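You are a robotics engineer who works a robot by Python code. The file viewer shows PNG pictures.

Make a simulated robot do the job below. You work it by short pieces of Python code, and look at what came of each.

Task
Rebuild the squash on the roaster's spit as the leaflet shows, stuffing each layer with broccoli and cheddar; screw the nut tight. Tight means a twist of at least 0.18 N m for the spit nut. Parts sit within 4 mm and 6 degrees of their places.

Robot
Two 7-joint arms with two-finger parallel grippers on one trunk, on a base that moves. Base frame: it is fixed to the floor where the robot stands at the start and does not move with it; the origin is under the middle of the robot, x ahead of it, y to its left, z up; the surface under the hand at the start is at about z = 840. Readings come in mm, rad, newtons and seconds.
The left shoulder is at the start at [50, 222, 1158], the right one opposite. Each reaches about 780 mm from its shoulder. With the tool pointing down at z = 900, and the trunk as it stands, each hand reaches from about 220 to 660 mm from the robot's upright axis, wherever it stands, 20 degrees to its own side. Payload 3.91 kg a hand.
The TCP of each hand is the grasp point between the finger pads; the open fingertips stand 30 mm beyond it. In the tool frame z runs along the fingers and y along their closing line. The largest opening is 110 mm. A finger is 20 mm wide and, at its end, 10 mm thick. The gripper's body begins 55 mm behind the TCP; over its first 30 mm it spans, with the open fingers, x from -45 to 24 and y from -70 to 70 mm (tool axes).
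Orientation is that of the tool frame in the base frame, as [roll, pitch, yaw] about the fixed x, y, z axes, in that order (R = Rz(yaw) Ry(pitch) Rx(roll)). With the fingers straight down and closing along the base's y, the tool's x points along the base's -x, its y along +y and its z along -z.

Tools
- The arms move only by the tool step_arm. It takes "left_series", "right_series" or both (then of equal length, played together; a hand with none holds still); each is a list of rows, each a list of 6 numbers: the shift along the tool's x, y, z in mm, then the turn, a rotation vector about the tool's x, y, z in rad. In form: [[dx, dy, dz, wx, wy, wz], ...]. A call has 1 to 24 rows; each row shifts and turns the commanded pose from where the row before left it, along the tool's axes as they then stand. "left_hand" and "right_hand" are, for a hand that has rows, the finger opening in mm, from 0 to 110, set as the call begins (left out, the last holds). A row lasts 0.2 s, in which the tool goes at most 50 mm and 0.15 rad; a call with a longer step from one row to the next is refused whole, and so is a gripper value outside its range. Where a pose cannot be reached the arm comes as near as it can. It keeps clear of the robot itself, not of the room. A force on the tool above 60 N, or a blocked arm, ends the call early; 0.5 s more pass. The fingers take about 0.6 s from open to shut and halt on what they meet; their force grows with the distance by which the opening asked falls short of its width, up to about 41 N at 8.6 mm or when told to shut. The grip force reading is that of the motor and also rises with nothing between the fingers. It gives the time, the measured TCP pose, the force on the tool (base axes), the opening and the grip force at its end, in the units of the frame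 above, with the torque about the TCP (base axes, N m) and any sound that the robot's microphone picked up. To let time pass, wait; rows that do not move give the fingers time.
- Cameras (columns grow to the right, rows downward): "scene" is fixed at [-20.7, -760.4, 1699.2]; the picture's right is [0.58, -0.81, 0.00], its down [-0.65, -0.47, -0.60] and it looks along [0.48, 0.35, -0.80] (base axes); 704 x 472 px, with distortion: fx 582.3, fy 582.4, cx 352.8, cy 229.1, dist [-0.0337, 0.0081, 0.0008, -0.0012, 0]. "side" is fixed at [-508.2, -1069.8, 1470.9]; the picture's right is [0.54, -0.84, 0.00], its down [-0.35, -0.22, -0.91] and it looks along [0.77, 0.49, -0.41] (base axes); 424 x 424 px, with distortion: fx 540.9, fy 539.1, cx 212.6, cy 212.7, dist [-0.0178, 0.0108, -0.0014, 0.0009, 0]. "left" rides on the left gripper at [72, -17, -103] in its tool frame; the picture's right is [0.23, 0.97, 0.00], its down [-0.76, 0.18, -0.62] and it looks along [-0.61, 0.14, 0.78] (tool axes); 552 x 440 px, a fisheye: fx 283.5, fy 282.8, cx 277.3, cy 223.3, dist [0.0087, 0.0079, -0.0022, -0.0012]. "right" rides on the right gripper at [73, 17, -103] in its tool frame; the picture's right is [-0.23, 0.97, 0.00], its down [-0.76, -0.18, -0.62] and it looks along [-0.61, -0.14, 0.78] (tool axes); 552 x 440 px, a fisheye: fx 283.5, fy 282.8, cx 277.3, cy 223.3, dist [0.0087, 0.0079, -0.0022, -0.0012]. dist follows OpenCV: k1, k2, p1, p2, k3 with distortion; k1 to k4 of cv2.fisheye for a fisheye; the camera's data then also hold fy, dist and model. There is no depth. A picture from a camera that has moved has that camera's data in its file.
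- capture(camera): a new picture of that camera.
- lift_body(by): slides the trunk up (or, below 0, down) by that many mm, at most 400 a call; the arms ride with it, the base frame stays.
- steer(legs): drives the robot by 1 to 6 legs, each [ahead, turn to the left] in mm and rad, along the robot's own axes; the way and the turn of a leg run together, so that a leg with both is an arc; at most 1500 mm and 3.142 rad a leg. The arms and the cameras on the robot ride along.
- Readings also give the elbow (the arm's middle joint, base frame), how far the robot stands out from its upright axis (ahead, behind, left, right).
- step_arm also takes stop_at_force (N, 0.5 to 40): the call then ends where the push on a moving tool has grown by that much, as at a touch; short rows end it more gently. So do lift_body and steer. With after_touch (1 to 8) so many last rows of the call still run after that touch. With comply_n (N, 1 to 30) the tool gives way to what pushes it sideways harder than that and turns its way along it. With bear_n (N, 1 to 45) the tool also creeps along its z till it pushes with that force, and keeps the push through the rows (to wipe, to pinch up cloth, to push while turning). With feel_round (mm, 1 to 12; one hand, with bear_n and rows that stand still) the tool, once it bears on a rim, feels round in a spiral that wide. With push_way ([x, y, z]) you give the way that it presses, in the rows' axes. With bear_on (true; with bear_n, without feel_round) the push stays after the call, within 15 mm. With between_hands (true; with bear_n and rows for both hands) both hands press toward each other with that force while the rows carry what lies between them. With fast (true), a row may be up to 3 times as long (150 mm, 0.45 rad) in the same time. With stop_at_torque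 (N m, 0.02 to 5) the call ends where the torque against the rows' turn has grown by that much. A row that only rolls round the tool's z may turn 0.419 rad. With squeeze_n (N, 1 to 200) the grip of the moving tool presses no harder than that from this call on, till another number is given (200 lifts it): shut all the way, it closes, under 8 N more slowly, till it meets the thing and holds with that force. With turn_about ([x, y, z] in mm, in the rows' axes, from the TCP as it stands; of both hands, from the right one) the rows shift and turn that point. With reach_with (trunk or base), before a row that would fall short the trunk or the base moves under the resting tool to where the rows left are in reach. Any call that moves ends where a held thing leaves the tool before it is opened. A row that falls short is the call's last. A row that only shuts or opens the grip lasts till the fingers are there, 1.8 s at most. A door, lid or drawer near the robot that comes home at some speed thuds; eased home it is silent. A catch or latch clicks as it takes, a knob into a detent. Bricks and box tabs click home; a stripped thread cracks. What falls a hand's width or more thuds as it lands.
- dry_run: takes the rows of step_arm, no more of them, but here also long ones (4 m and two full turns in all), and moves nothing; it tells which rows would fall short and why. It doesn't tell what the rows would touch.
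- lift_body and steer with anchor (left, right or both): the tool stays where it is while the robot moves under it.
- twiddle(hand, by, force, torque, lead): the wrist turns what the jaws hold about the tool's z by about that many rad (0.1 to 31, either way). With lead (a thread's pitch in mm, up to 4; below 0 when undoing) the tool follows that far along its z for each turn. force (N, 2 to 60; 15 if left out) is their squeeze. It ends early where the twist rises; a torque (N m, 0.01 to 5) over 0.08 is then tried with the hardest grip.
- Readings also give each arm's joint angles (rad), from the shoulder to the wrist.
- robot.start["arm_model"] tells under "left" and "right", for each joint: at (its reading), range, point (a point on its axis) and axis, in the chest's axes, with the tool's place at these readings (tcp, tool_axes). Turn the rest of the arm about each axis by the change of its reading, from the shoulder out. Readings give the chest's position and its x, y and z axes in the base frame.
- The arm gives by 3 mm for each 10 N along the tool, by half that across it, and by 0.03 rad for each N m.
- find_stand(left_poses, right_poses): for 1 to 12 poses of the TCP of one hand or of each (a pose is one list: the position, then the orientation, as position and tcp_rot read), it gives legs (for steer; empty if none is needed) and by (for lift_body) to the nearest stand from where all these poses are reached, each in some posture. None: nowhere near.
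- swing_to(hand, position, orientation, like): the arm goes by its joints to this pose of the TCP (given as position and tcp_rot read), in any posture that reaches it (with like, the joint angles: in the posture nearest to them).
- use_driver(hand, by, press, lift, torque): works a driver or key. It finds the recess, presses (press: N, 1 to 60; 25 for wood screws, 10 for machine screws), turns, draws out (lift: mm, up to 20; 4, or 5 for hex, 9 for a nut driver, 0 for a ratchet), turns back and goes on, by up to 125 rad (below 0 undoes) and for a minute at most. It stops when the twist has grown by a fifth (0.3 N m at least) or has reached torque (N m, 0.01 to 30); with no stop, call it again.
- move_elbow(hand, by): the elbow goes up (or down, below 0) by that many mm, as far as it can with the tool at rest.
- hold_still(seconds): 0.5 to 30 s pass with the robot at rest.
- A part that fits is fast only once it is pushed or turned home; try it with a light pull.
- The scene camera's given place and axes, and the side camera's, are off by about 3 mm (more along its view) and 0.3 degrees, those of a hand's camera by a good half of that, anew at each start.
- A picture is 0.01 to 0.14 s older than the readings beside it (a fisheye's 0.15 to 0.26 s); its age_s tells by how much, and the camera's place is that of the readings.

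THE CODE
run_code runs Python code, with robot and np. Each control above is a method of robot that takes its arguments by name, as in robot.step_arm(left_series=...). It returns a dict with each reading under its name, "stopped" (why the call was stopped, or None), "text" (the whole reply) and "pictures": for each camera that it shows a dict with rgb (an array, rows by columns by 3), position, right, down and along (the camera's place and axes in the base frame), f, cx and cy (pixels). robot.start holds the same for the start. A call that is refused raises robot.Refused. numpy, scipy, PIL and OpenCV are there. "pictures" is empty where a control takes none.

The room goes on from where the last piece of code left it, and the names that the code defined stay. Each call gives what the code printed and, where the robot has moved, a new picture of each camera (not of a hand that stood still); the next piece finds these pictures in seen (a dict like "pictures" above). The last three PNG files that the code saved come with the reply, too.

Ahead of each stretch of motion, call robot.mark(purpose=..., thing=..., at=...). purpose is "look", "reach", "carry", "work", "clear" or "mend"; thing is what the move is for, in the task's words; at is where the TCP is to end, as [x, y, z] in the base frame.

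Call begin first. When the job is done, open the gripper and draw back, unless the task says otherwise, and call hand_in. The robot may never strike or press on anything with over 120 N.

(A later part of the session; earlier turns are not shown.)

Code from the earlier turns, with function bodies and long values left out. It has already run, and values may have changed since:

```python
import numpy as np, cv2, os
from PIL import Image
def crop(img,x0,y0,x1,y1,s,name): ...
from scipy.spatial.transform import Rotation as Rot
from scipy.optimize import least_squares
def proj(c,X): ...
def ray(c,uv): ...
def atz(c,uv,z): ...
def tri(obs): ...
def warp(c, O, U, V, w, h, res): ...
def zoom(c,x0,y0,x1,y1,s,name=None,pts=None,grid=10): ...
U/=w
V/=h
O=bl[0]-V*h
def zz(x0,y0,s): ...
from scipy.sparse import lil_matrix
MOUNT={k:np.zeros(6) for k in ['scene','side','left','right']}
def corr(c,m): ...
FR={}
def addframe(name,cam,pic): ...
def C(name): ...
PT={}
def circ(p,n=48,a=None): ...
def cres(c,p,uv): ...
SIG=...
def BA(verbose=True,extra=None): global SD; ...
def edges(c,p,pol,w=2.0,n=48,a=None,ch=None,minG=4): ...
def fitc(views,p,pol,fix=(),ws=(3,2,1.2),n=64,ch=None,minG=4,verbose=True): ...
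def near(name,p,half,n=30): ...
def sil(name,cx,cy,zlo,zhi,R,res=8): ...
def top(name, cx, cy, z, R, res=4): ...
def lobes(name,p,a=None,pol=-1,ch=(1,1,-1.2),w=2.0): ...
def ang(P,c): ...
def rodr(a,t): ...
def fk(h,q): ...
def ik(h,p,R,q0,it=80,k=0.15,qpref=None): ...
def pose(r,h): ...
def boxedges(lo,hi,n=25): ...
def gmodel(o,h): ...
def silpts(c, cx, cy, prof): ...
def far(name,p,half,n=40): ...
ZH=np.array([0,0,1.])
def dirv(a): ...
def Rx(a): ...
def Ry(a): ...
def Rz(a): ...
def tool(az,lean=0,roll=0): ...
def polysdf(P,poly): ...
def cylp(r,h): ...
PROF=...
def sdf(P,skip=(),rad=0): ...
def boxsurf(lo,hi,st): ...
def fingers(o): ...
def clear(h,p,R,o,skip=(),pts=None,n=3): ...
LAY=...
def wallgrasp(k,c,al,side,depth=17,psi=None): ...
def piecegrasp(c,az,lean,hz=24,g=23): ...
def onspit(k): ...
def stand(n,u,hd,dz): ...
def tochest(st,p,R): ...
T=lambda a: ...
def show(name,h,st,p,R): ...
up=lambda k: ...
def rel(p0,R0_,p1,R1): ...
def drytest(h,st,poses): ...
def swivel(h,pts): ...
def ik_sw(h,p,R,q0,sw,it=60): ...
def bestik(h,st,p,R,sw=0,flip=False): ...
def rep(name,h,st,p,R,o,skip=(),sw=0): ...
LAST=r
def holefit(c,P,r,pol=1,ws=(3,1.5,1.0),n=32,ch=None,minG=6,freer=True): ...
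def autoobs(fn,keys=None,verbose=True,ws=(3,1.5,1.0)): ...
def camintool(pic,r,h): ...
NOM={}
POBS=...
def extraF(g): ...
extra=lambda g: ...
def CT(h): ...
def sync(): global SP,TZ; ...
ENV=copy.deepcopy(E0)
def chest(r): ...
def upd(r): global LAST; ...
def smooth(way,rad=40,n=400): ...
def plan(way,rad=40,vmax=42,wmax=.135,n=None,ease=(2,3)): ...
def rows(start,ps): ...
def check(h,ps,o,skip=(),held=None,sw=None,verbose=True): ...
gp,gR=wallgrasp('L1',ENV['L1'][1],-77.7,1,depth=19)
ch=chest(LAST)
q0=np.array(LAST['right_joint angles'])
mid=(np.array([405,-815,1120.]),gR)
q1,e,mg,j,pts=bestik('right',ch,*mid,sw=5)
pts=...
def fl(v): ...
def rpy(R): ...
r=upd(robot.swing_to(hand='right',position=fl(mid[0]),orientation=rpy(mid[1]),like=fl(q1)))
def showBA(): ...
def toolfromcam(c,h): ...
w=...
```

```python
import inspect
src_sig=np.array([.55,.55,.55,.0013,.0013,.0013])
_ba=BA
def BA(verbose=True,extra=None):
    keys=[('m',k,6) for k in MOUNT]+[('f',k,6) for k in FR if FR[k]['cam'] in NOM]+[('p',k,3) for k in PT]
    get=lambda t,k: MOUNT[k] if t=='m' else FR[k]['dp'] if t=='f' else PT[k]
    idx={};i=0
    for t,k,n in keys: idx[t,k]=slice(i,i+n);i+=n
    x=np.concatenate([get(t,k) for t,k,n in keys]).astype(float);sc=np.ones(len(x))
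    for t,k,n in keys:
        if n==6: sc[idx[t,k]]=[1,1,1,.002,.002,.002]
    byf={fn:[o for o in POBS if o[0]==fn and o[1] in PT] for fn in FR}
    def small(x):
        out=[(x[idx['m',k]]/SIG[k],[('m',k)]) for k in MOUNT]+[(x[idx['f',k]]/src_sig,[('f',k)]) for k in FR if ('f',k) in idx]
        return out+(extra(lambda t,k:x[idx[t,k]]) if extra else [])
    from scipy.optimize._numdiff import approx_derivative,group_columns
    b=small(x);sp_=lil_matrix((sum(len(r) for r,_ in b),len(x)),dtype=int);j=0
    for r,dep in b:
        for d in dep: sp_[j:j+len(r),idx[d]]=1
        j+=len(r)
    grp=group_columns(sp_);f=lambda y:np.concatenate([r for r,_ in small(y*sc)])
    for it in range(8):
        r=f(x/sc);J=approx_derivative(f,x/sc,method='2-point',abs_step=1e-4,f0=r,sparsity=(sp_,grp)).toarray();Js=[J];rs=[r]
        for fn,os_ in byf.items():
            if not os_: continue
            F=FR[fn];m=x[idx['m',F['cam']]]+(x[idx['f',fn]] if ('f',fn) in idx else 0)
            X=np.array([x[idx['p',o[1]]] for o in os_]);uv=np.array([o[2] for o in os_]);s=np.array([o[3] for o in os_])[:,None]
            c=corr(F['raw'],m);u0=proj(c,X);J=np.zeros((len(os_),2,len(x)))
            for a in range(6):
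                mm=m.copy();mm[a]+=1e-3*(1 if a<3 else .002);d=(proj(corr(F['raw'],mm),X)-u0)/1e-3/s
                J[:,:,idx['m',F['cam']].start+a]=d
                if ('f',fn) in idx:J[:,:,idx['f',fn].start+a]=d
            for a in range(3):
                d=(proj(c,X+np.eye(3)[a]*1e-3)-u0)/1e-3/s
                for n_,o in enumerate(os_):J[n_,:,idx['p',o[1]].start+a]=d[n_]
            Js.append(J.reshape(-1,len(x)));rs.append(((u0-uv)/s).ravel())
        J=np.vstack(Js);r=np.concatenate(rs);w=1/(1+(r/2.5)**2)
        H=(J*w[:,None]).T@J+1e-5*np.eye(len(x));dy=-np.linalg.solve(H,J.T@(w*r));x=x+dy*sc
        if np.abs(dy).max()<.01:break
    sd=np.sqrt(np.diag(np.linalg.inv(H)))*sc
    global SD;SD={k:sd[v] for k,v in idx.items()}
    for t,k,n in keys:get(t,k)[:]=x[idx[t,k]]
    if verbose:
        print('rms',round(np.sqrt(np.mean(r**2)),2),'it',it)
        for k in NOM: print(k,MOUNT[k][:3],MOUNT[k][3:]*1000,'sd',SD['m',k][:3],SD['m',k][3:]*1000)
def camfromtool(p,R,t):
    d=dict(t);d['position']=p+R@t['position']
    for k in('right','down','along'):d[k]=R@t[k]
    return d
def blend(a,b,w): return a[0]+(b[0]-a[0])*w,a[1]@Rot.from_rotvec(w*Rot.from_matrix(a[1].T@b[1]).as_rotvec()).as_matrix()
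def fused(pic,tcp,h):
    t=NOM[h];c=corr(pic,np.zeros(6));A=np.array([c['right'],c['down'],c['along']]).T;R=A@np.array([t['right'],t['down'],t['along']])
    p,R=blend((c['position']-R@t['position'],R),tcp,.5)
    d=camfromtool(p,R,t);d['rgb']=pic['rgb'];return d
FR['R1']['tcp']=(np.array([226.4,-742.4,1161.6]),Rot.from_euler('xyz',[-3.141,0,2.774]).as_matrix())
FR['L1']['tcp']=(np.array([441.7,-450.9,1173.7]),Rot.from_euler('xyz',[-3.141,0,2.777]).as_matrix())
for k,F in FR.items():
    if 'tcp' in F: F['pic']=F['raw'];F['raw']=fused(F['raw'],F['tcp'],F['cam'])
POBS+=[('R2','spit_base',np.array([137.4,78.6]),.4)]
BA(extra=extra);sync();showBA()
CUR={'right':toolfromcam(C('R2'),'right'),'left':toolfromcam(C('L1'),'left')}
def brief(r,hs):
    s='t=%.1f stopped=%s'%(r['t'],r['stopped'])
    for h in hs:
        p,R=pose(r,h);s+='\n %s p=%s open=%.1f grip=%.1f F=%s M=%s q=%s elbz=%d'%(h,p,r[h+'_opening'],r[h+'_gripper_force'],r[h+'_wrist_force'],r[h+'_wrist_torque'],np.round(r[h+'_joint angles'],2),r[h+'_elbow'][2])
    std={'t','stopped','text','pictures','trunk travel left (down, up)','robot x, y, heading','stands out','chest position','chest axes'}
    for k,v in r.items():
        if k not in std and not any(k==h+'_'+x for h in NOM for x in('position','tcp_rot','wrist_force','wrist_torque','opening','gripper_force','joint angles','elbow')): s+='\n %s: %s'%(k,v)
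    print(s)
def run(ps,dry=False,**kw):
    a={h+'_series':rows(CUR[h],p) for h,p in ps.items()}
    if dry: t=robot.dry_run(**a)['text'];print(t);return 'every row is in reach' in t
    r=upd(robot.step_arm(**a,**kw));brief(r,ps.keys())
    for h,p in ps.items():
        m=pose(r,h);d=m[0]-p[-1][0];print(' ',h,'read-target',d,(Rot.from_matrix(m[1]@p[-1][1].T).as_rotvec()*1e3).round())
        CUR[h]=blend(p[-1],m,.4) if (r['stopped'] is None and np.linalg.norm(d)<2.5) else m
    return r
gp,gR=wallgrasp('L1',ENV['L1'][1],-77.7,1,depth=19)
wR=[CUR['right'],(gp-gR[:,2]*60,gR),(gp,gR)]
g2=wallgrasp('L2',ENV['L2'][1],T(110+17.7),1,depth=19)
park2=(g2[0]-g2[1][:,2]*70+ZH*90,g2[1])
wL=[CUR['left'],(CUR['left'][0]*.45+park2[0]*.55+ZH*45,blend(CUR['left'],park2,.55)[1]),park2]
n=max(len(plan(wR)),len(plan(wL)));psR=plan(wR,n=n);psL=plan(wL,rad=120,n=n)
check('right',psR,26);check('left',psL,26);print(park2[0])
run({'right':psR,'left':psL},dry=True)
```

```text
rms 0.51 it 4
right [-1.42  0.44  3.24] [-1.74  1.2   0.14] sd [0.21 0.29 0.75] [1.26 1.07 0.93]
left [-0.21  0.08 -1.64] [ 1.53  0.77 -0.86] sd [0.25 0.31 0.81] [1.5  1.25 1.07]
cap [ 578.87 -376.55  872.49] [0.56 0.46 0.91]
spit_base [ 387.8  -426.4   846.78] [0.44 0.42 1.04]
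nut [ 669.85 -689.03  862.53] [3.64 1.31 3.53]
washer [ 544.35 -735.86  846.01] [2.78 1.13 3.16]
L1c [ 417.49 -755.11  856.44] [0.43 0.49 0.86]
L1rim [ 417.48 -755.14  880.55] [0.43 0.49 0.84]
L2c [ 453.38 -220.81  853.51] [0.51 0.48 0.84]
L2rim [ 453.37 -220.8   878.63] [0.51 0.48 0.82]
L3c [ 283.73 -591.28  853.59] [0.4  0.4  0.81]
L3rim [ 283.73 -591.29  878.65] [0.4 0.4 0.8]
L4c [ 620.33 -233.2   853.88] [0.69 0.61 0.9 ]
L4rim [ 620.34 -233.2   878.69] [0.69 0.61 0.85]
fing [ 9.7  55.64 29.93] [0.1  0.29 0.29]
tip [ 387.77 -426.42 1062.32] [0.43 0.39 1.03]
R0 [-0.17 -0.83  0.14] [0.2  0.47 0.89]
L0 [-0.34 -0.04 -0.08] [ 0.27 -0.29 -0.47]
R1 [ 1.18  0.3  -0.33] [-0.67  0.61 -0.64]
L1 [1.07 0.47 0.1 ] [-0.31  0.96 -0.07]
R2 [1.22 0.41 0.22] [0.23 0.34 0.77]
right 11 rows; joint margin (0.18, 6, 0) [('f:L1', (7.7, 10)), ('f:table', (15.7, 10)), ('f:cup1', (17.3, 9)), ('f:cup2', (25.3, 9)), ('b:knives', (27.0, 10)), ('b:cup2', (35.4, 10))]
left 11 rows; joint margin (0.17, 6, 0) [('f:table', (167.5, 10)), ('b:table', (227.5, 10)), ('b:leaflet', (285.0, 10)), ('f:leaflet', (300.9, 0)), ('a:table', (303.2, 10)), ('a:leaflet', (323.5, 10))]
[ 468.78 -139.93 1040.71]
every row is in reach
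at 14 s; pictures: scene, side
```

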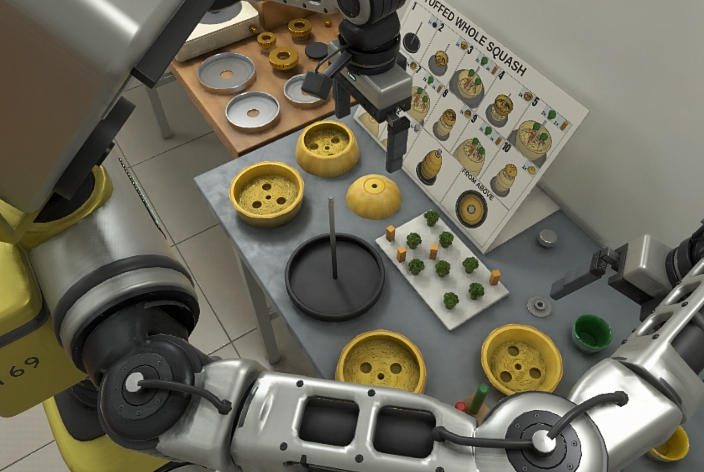

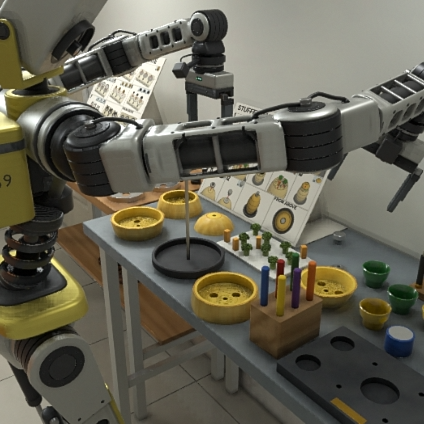

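```python
g=piecegrasp(ENV['B1'][1],T(100),22);parkL=(g[0]-g[1][:,2]*100,g[1])
wL=[CUR['left'],(parkL[0]+[-40,25,110],blend(CUR['left'],parkL,.65)[1]),parkL]
n=max(len(plan(wR)),len(plan(wL,rad=100)));psR=plan(wR,n=n);psL=plan(wL,rad=100,n=n)
check('right',psR,26);check('left',psL,36);print(parkL[0])
if run({'right':psR,'left':psL},dry=True):
    robot.mark(purpose='reach',thing='bottom squash layer',at=fl(gp))
    r=run({'right':psR,'left':psL},right_hand=26,left_hand=38)
    print(list(r['pictures'].keys()))
```

```text
right 14 rows; joint margin (0.18, 6, 0) [('f:L1', (7.7, 13)), ('f:table', (15.7, 13)), ('f:cup1', (17.4, 12)), ('f:cup2', (25.4, 11)), ('b:knives', (27.0, 13)), ('b:cup2', (35.4, 13))]
left 14 rows; joint margin (0.17, 6, 0) [('f:leaflet', (71.3, 13)), ('b:leaflet', (86.6, 13)), ('f:table', (114.9, 13)), ('a:leaflet', (158.1, 13)), ('b:table', (175.8, 13)), ('a:table', (197.6, 13))]
[ 585.7  -456.67  985.84]
every row is in reach
t=16.9 stopped=None
 right p=[ 430.4 -813.2  891.4] open=26.4 grip=0.2 F=[0.4, -1.0, 0.0] M=[-0.01, -0.01, 0.01] q=[ 1.33  0.65 -1.73  0.65 -1.11  1.47 -0.66] elbz=1159
 left p=[ 585.7 -456.3  984. ] open=37.9 grip=0.1 F=[-0.2, 1.2, -0.2] M=[-0.01, 0.0, 0.01] q=[ 1.31  0.4  -1.35  1.28  1.51 -1.28 -0.56] elbz=1153
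 left joints allow a turn about the tool's z of: [2.443, -3.491]
 right joints allow a turn about the tool's z of: [3.665, -2.269]
  right read-target [-0.02  1.22 -0.28] [-1. -1.  3.]
  left read-target [-0.    0.37 -1.84] [-1.  1.  1.]
[]
at 17 s; pictures: scene, right, left, side
```

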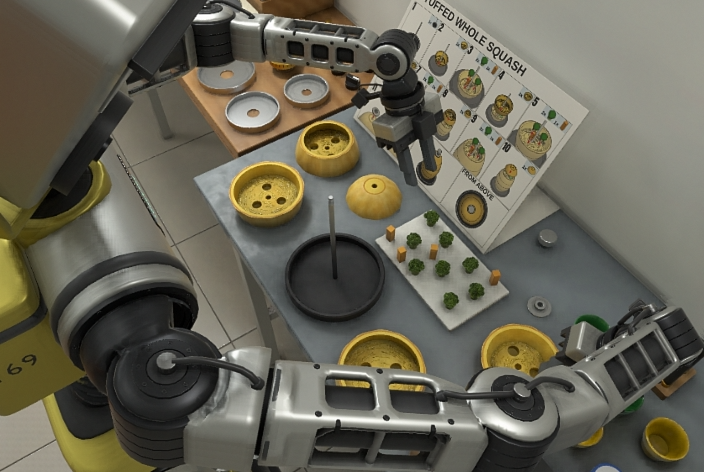

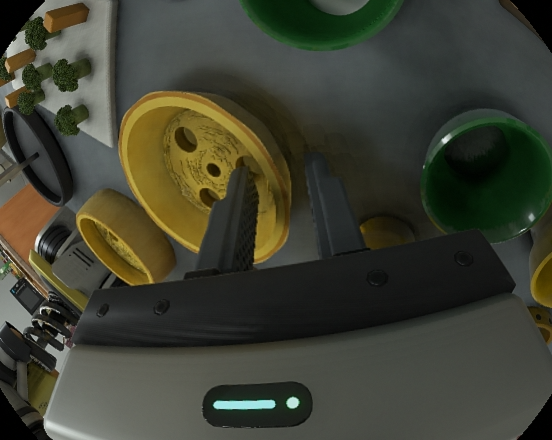

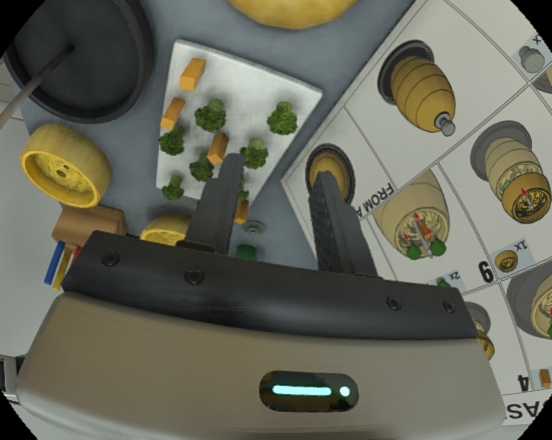

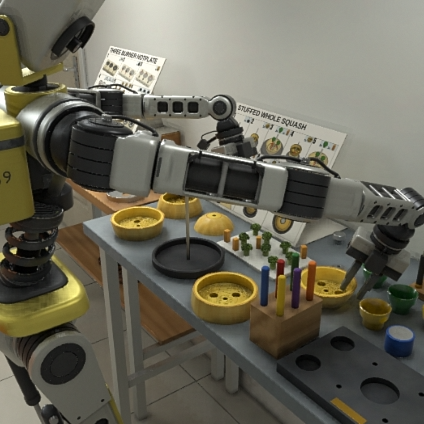

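```python
def newframe(h,pic=None):
    pic=robot.capture(camera=h)['pictures'][h] if pic is None else pic
    nm=h[0].upper()+'f%d'%len(FR);tcp=pose(LAST,h)
    FR[nm]=dict(cam=h,raw=fused(pic,tcp,h),pic=pic,tcp=tcp,dp=np.zeros(6),open=LAST[h+'_opening']);return nm
def gmask(h,o):
    c=CT(h);m=np.zeros((440,552),np.uint8)
    for s in (1,-1):
        for lo,hi in (([-10.5,o/2-.3,5],[10.5,o/2+10.5,30.5]),([-10.5,o/2-.3,-55],[10.5,o/2+16,10])):
            cv2.fillConvexPoly(m,cv2.convexHull(proj(c,boxedges(lo,hi,6)*[1,s,1]).round().astype(np.int32)),1)
    e=proj(c,np.c_[np.full(30,24.),np.linspace(-58,58,30),np.full(30,-54.)]).round().astype(np.int32)
    cv2.fillPoly(m,[np.vstack([e,[[551,e[-1,1]+60],[551,439],[0,439],[0,e[0,1]+60]]]).astype(np.int32)],1)
    return cv2.dilate(m,np.ones((3,3),np.uint8))
def inframe(c,p,R):
    d=dict(c);d['position']=R.T@(c['position']-p)
    for k in('right','down','along'):d[k]=R.T@c[k]
    return d
RIMR={'L1':52.3,'L2':60.6,'L3':57.4,'L4':45.3}
def laycircles(k):
    L=LAY[k];cs=[([0,0,L['h'],RIMR[k]],96),([0,0,L['fl'],4.9],32)]
    return cs+[([26.5*np.cos(a),26.5*np.sin(a),L['fl'],8.85],40) for a in np.arange(3)*2*np.pi/3]
def rimhide(c,k,X):
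    # True where point X (layer frame) is hidden by the layer's own rim
    h=LAY[k]['h'];t=(h-X[:,2])/(c['position'][2]-X[:,2]);Q=X+(c['position']-X)*t[:,None]
    return np.hypot(Q[:,0],Q[:,1])>RIMR[k]-1.0
def fitlayer(k,views,p,R,ws=(5,3,1.5,1),dof=6,cs=None,verbose=True,draw=None):
    """views: list of (camera dict with rgb, mask or None)"""
    cs=laycircles(k) if cs is None else cs;free=[0,1,2,3,4,5] if dof==6 else dof
    for w in ws:
        E=[]
        for vi,(c,m) in enumerate(views):
            cl=inframe(c,p,R)
            for ci,(cc,n) in enumerate(cs):
                a=np.linspace(0,2*np.pi,n,endpoint=False);X=circ(cc,a=a);uv=proj(cl,X).round().astype(int)
                ok=(uv[:,0]>2)&(uv[:,1]>2)&(uv[:,0]<c['rgb'].shape[1]-3)&(uv[:,1]<c['rgb'].shape[0]-3)
                if m is not None: ok[ok]&=m[uv[ok,1],uv[ok,0]]==0
                if k in LAY and cc[2]<LAY[k]['h']-1: ok&=~rimhide(cl,k,X)
                if ok.sum()<4: continue
                e=edges(cl,cc,1,w,a=a[ok],minG=4)
                if len(e)>3:E.append((vi,cc,e))
        def P_(x):
            y=np.zeros(6);y[free]=x;return p+y[:3],Rot.from_rotvec(y[3:]*.02).as_matrix()@R
        def f(x):
            pp,RR=P_(x);cl=[inframe(c,pp,RR) for c,m in views]
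            return np.r_[np.concatenate([cres(cl[vi],cc,e) for vi,cc,e in E]),x*.01]
        s=least_squares(f,np.zeros(len(free)),loss='cauchy',f_scale=max(.25,w/5),diff_step=None);p,R=P_(s.x)
    res=np.abs(s.fun[:-len(free)])
    if verbose:print('fit',k,'n',[len(e) for _,_,e in E],'med',np.median(res).round(2),'inl',(res<.4).mean().round(2))
    if draw:
        c=views[0][0];cl=inframe(c,p,R);pts=np.vstack([proj(cl,circ(cc,n)) for cc,n in cs]);lo=np.maximum(pts.min(0)-15,0).astype(int);hi=np.minimum(pts.max(0)+15,c['rgb'].shape[1::-1]).astype(int)
        zoom(c,lo[0],lo[1],hi[0],hi[1],min(8,1000/max(hi-lo)),draw,pts=pts,grid=20)
    return p,R
def tiltof(R): return (np.degrees(np.array([R[0,2],R[1,2]]))).round(2),round(float(np.degrees(np.arctan2(R[1,0],R[0,0]))),1)
for k in LAY: LAY[k]['fl']=float(LAY[k]['h']-(PT[k+'rim'][2]-PT[k+'c'][2]));print(k,LAY[k]['fl'])
def laypose(k):
    d=[PT[k+'p%d'%i]-PT[k+'c'] for i in range(3)];a=np.mean([((np.degrees(np.arctan2(v[1],v[0]))-120*i-LAY[k]['a0']+180)%360-180) for i,v in enumerate(d)])+LAY[k]['a0']
    return PT[k+'rim']-ZH*LAY[k]['h'],Rz(a)
fr=newframe('right',seen['right']);fl_=newframe('left',seen['left'])
c=C(fr);p0,R0_=laypose('L1');p,R=fitlayer('L1',[(c,gmask('right',26))],p0,R0_,draw='a.png');print(p-p0,tiltof(R),tiltof(R0_))
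Image.fromarray(warp(C(fl_),O+[0,-1,-4],U,V,w,h_:=297,4)).save('b.png')
zoom(seen['left'],140,30,340,240,6,'c.png')
```

```text
L1 18.09007451484645
L2 14.179245435581649
L3 14.232358078432796
L4 14.497093445128641
fit L1 n [68, 32, 40, 20, 14] med 0.17 inl 0.78
[-0.38  1.71  0.01] (array([ 0.14, -0.17]), 42.2) (array([0., 0.]), 42.3)
Traceback (most recent call last):
  File "code31", line 60, in <module>
    Image.fromarray(warp(C(fl_),O+[0,-1,-4],U,V,w,h_:=297,4)).save('b.png')
                    ~~~~^^^^^^^^^^^^^^^^^^^^^^^^^^^^^^^^^^^^
  File "code2", line 43, in warp
    uu,vv=np.meshgrid(np.arange(int(w*res))/res,np.arange(int(h*res))/res)
                                ~~~^^^^^^^
TypeError: int() argument must be a string, a bytes-like object or a real number, not 'tuple'
at 17 s; pictures: a.png
```

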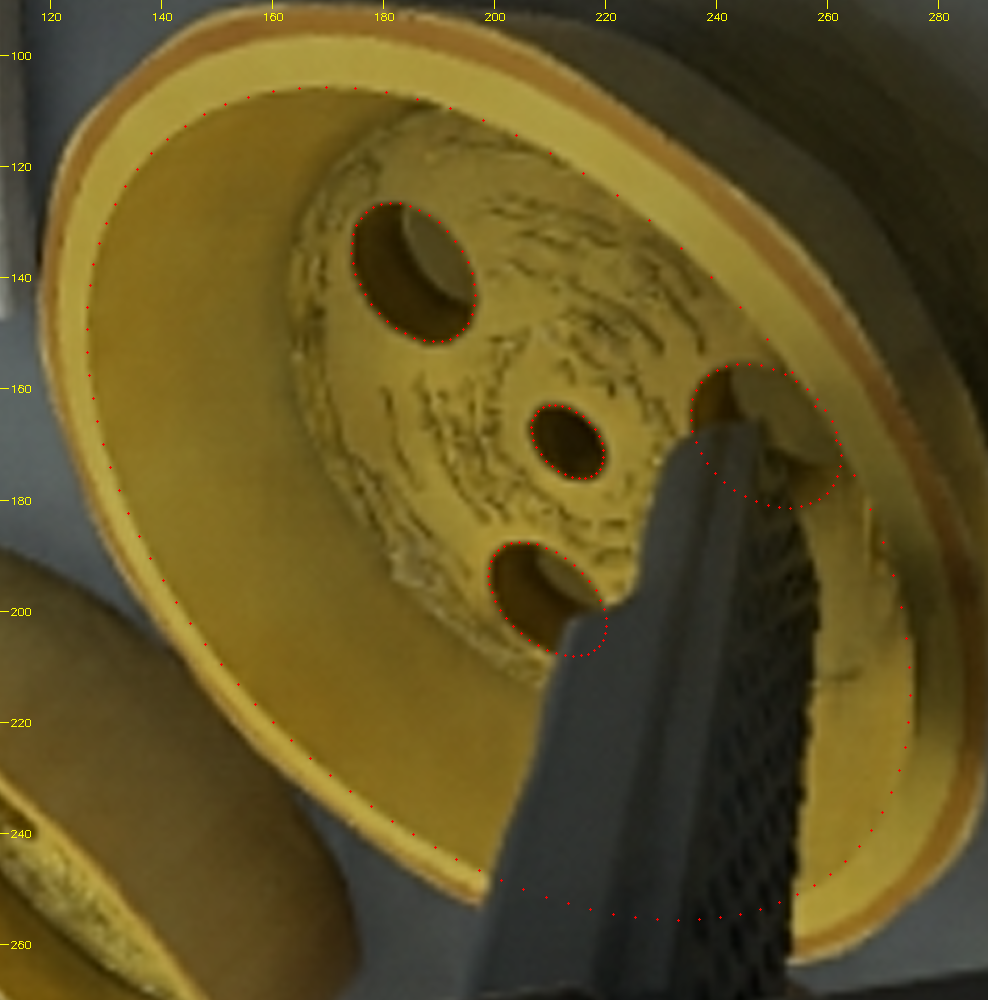

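```python
def fpts(h,o): return proj(CT(h),[[sx*9.7,sy*(o/2+.6),30] for sx in(1,-1) for sy in(1,-1)])
a=zoom(seen['right'],225,140,345,215,10,pts=fpts('right',26));b=zoom(seen['left'],215,140,335,215,10,pts=fpts('left',38))
Image.fromarray((255*(np.vstack([a,b])/255.)**.6).astype(np.uint8)).save('a.png')
Image.fromarray(warp(C(fl_),O+[0,-1,-4],U,V,415,297,4)).save('b.png')
zoom(seen['left'],140,30,340,240,6,'c.png')
print(fpts('right',26),fpts('left',38))
```

```text
[[301.79 153.8 ]
 [249.63 164.7 ]
 [308.33 185.8 ]
 [259.42 195.32]] [[317.36 170.64]
 [244.92 155.39]
 [307.11 199.8 ]
 [239.01 186.47]]
at 17 s; pictures: a.png, b.png, c.png
```

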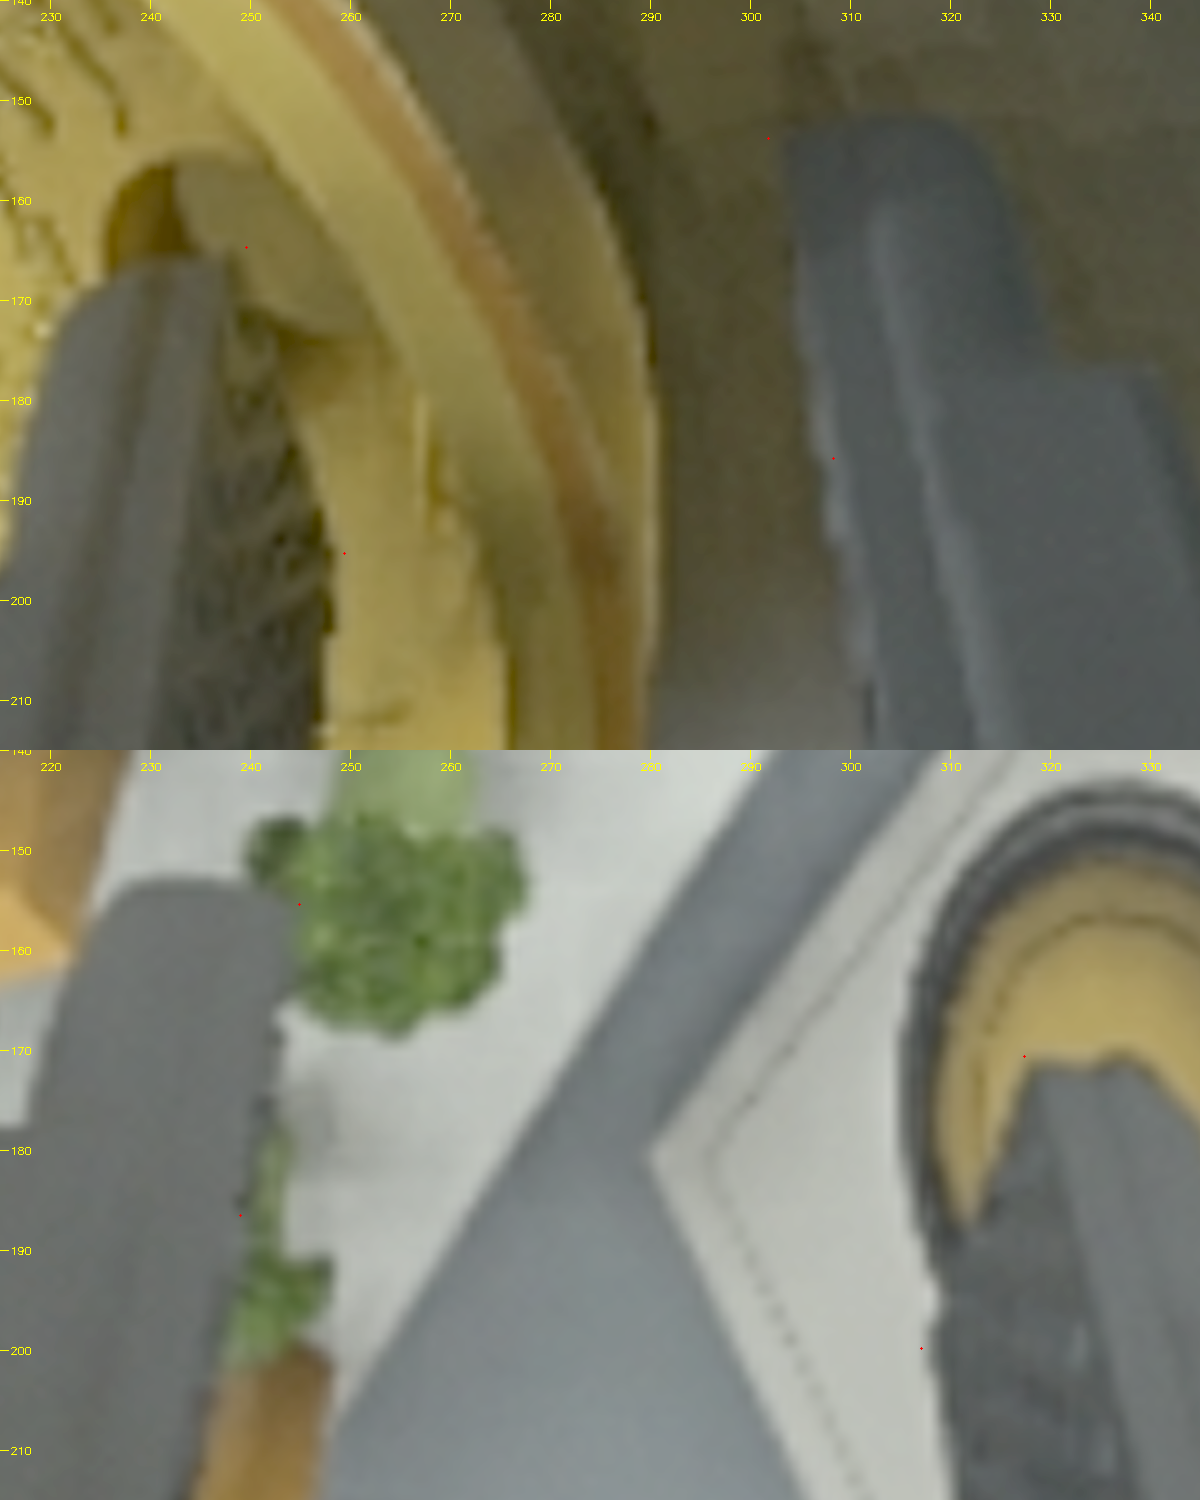

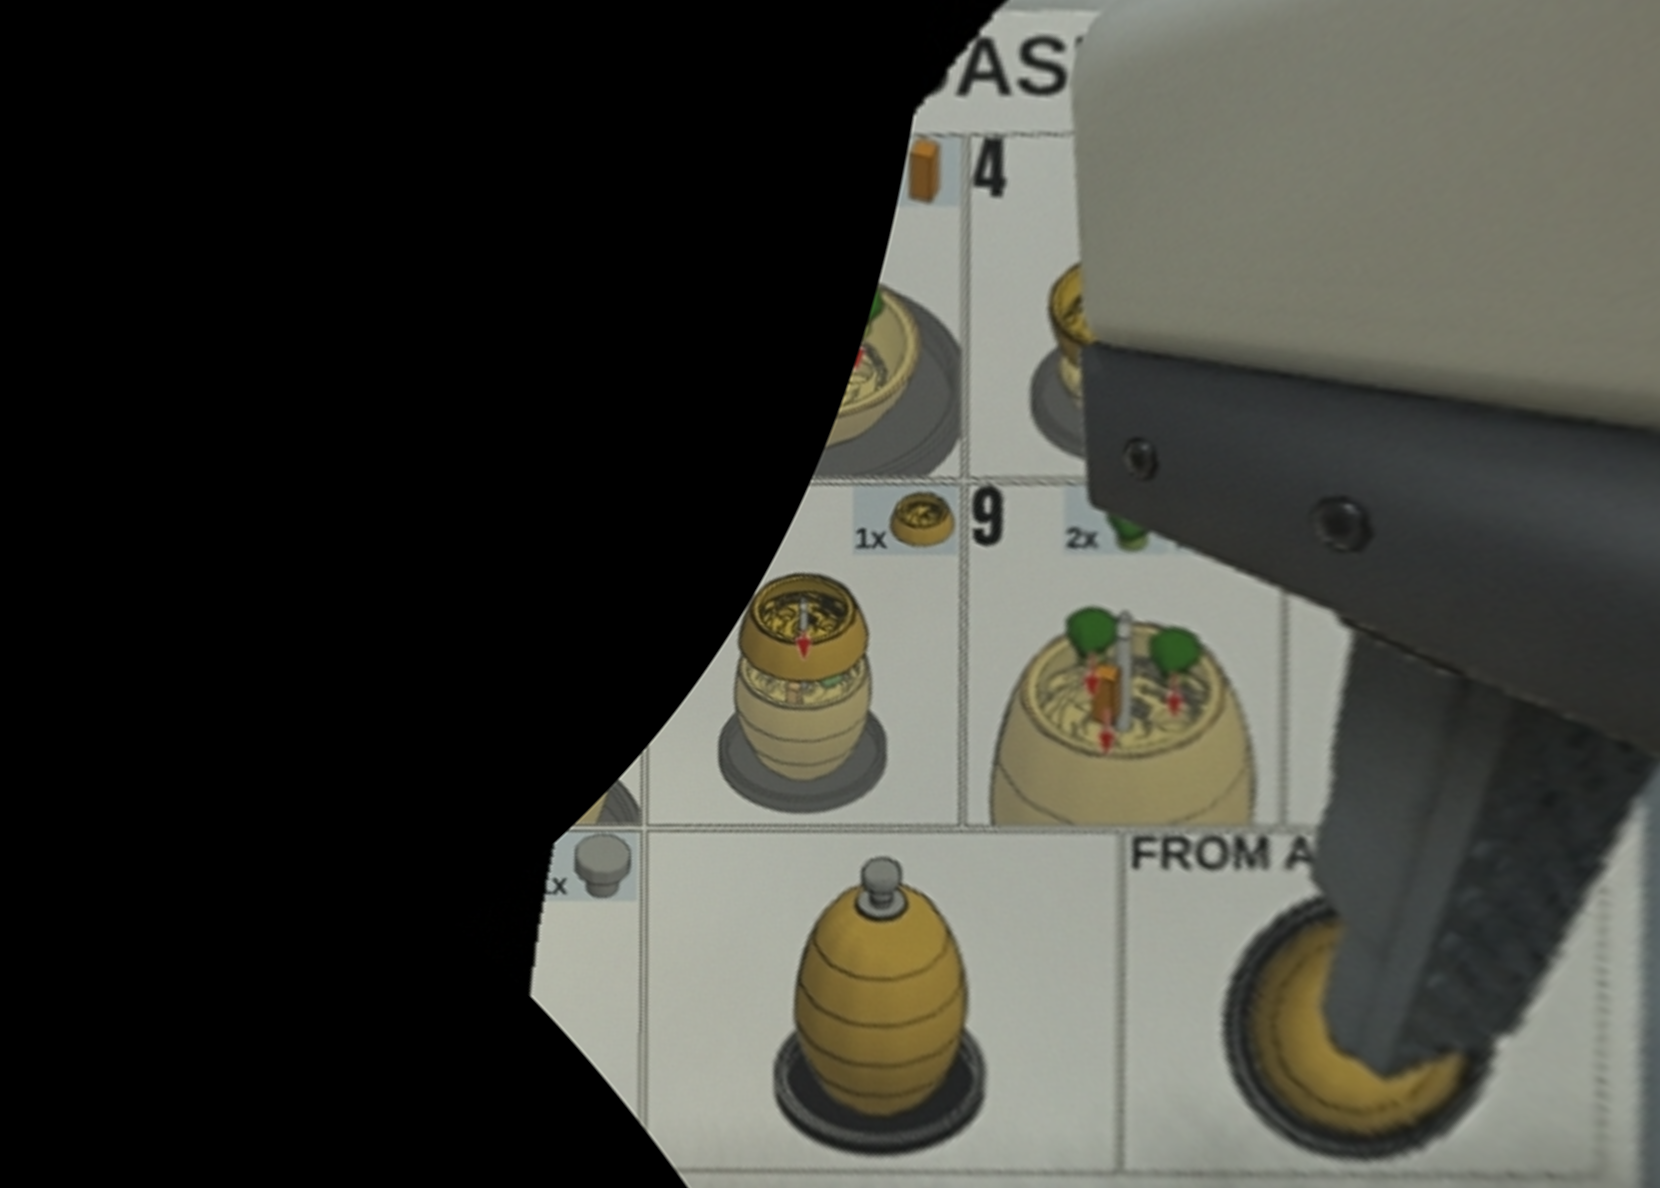

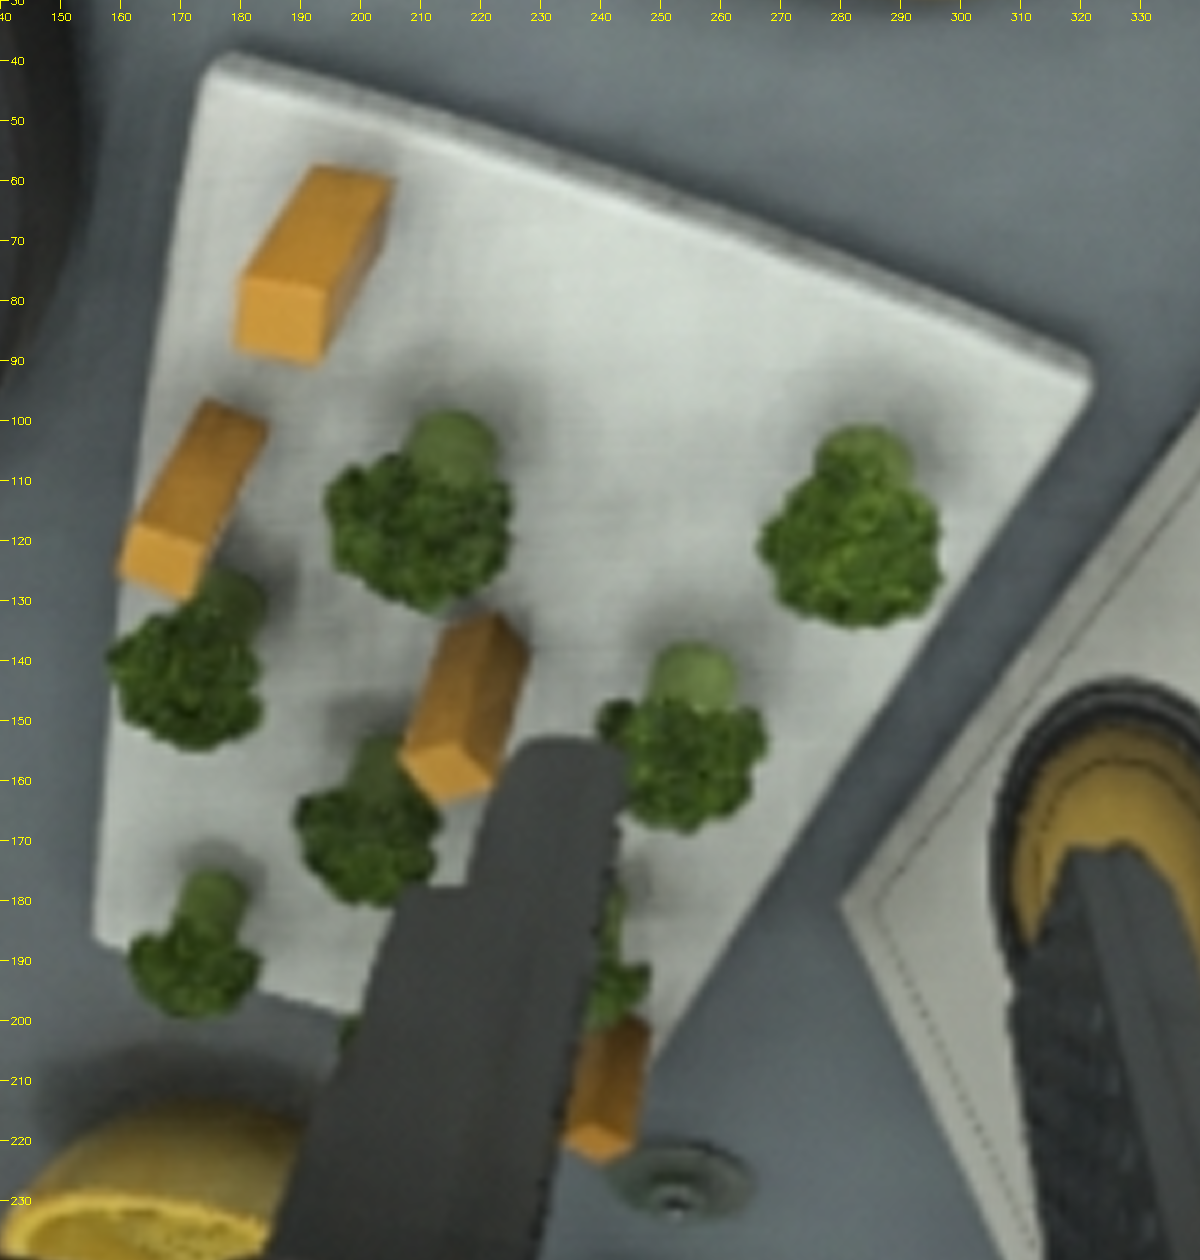

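```python
cl=C(fl_);O2=O+[0,-1,-4]
im=warp(cl,O2+U*245+V*145,U,V,72,52,20);Image.fromarray(im).save('a.png')
im=warp(C('S0'),O+U*330+V*45,U,V,72,62,16);Image.fromarray(im).save('b.png')
im=warp(C('L1'),O2+U*5+V*140,U,V,310,160,5);Image.fromarray(im).save('c.png')
```

```text
at 17 s; pictures: a.png, b.png, c.png
```

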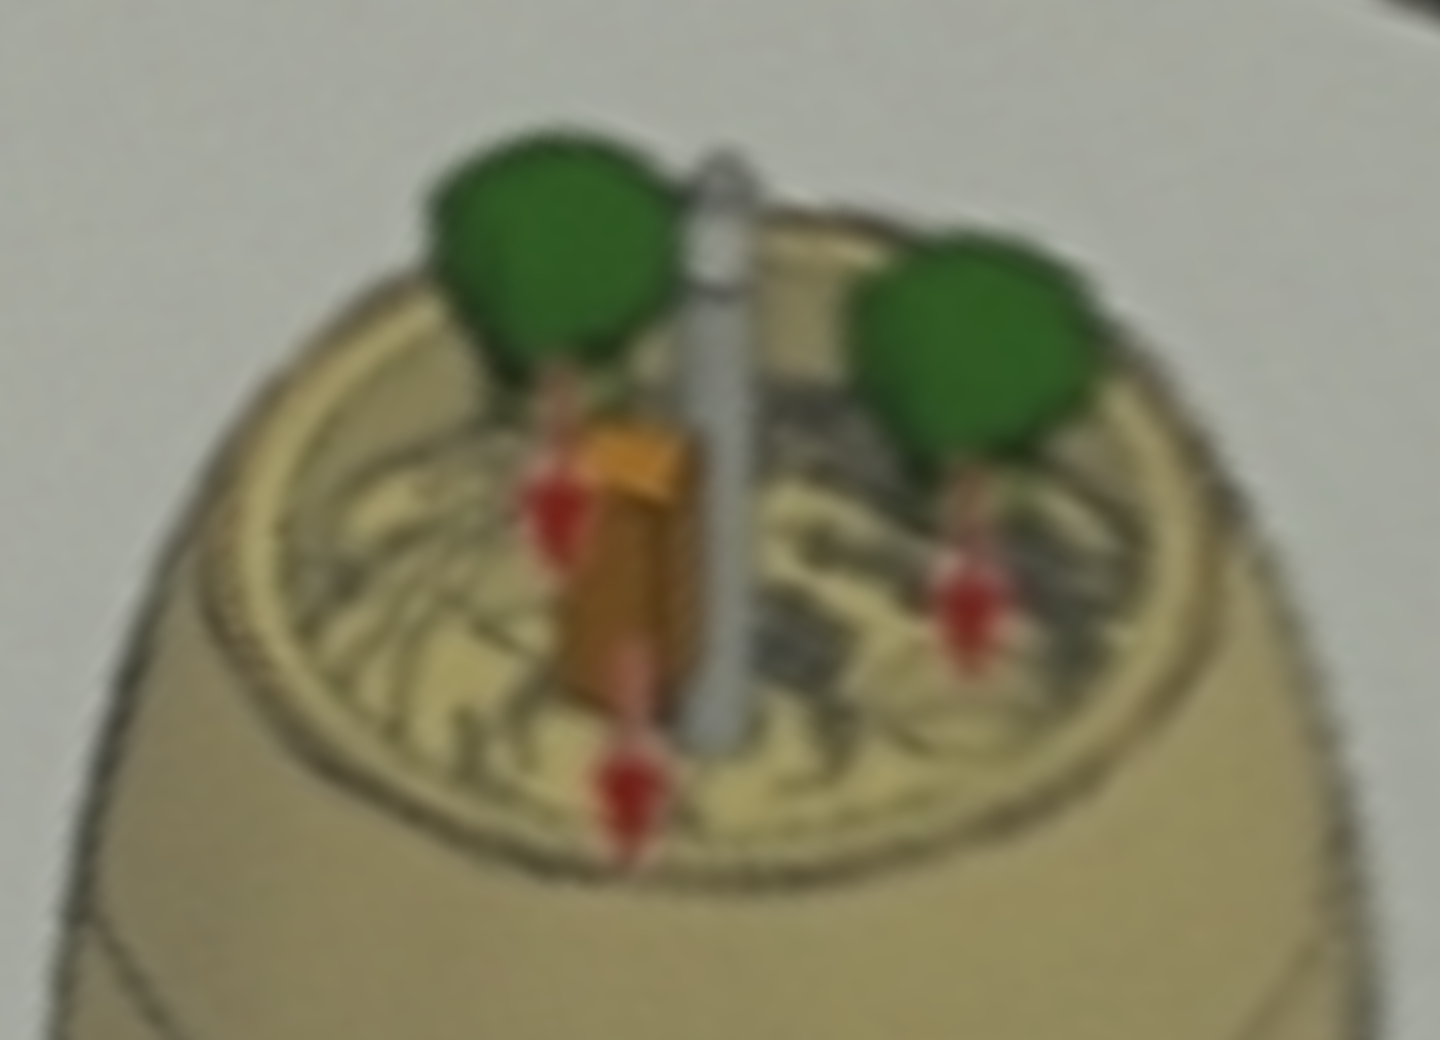

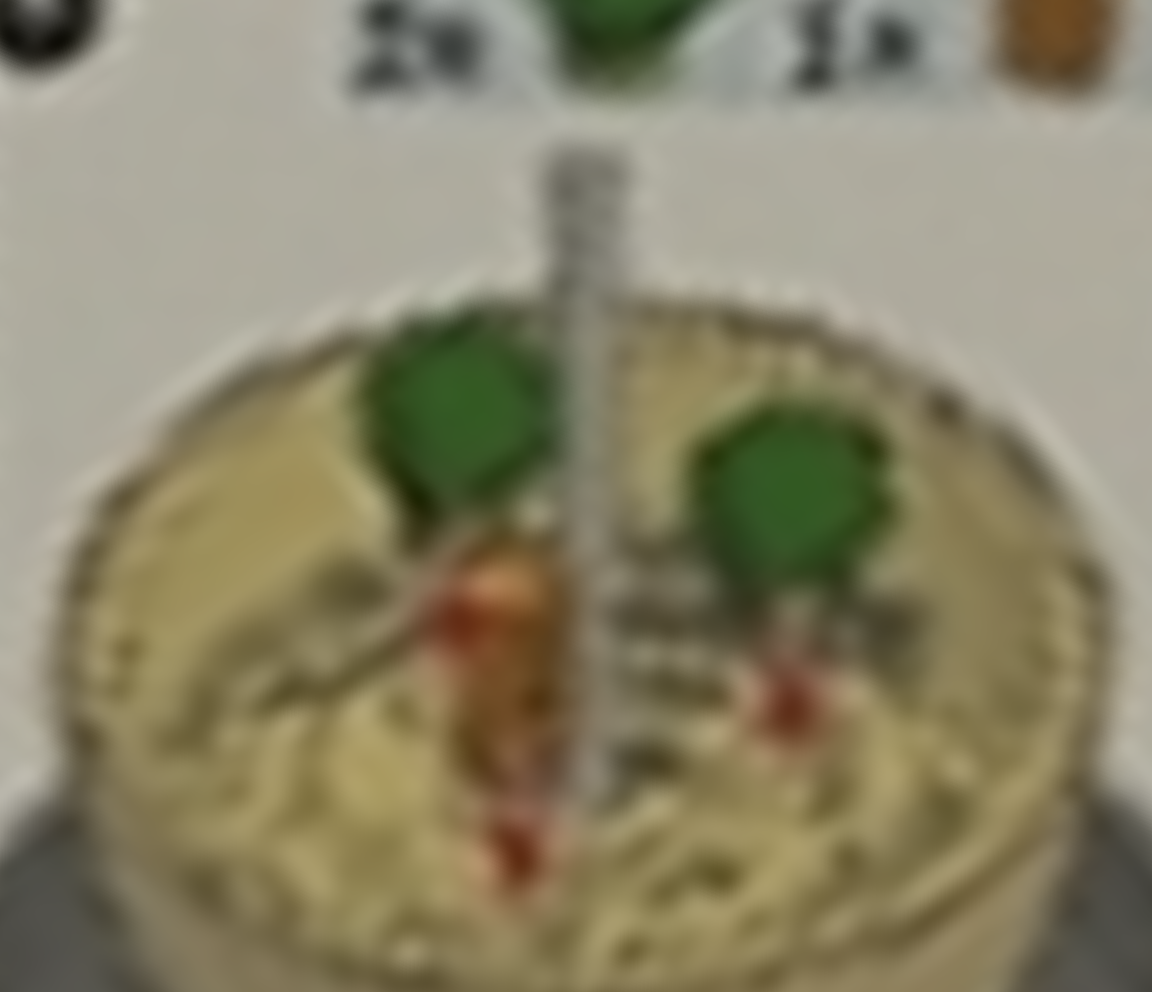

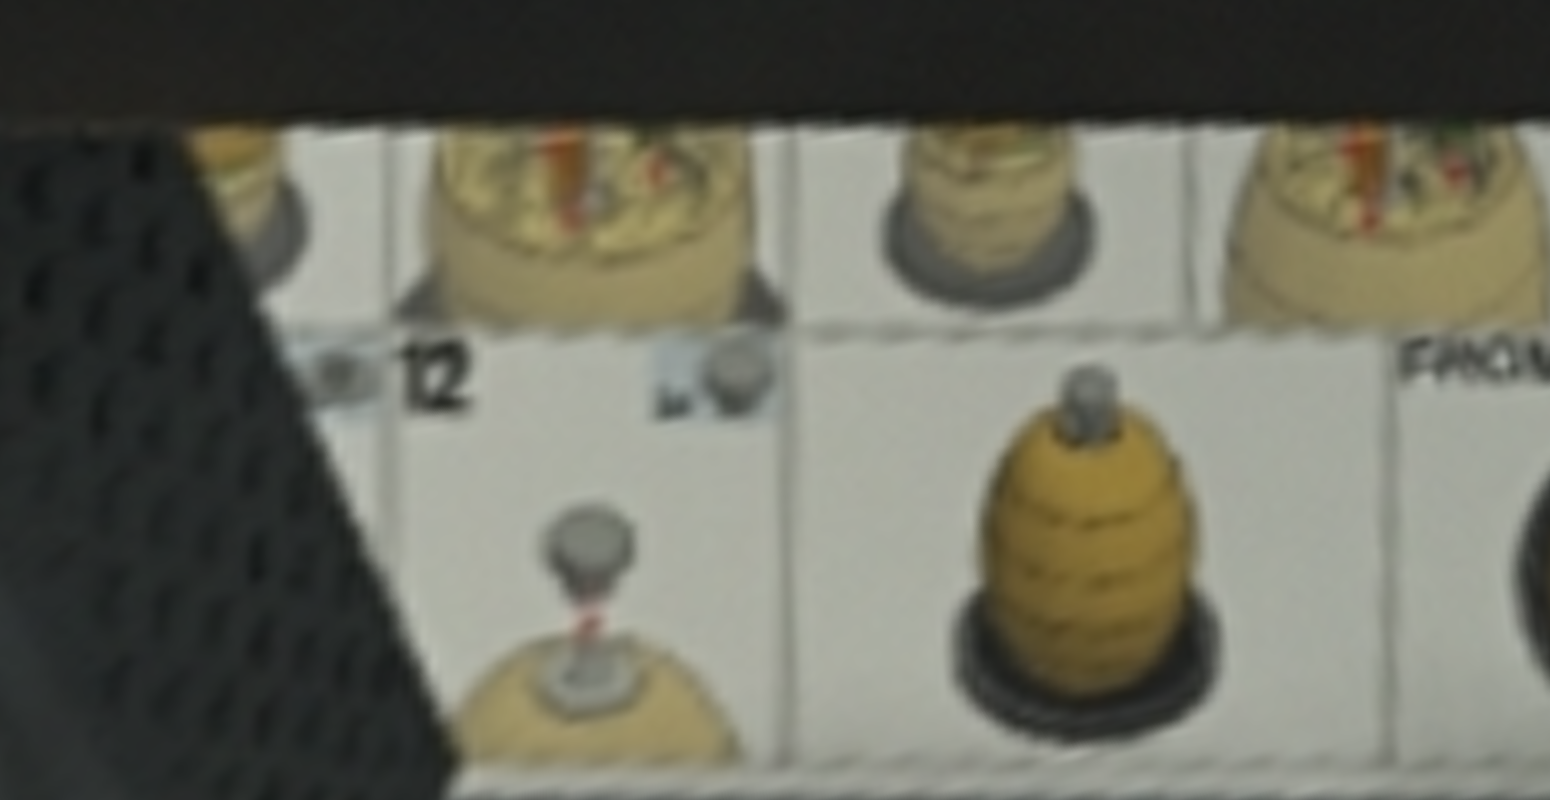

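```python
cam_before=inframe(c,*laypose('L1'))
robot.mark(purpose='reach',thing='bottom squash layer',at=fl(gp))
r=upd(robot.step_arm(right_series=[[0]*6],right_hand=0,squeeze_n=32));brief(r,['right'])
def inhand(h,k,p,R,draw=None,ws=(6,3,1.5,1)):
    pic=robot.capture(camera=h)['pictures'][h];c=dict(CT(h),rgb=pic['rgb'])
    return fitlayer(k,[(c,gmask(h,LAST[h+'_opening']+1.5))],p,R,ws=ws,draw=draw)
tp_=toolfromcam(c,'right');H1=(tp_[1].T@(p-tp_[0]),tp_[1].T@R)
H1b=inhand('right','L1',*H1,draw='a.png')
print(H1[0],H1b[0],tiltof(tp_[1]@H1b[1]))
```

```text
t=17.8 stopped=None
 right p=[ 430.5 -812.9  891.7] open=10.5 grip=29.7 F=[-0.8, 0.7, 2.4] M=[0.05, -0.01, -0.02] q=[ 1.33  0.65 -1.73  0.65 -1.11  1.47 -0.66] elbz=1159
 left_mean force: [-0.13, 0.12, 0.16]
 right_mean force: [-0.14, 0.41, 1.09]
 right joints allow a turn about the tool's z of: [3.665, -2.269]
fit L1 n [63, 32, 40, 39, 15] med 0.17 inl 0.81
[ -0.31 -35.98  73.47] [ -0.45 -34.74  72.58] (array([ 0.21, -0.2 ]), 42.3)
at 18 s; pictures: scene, right, side, a.png
```

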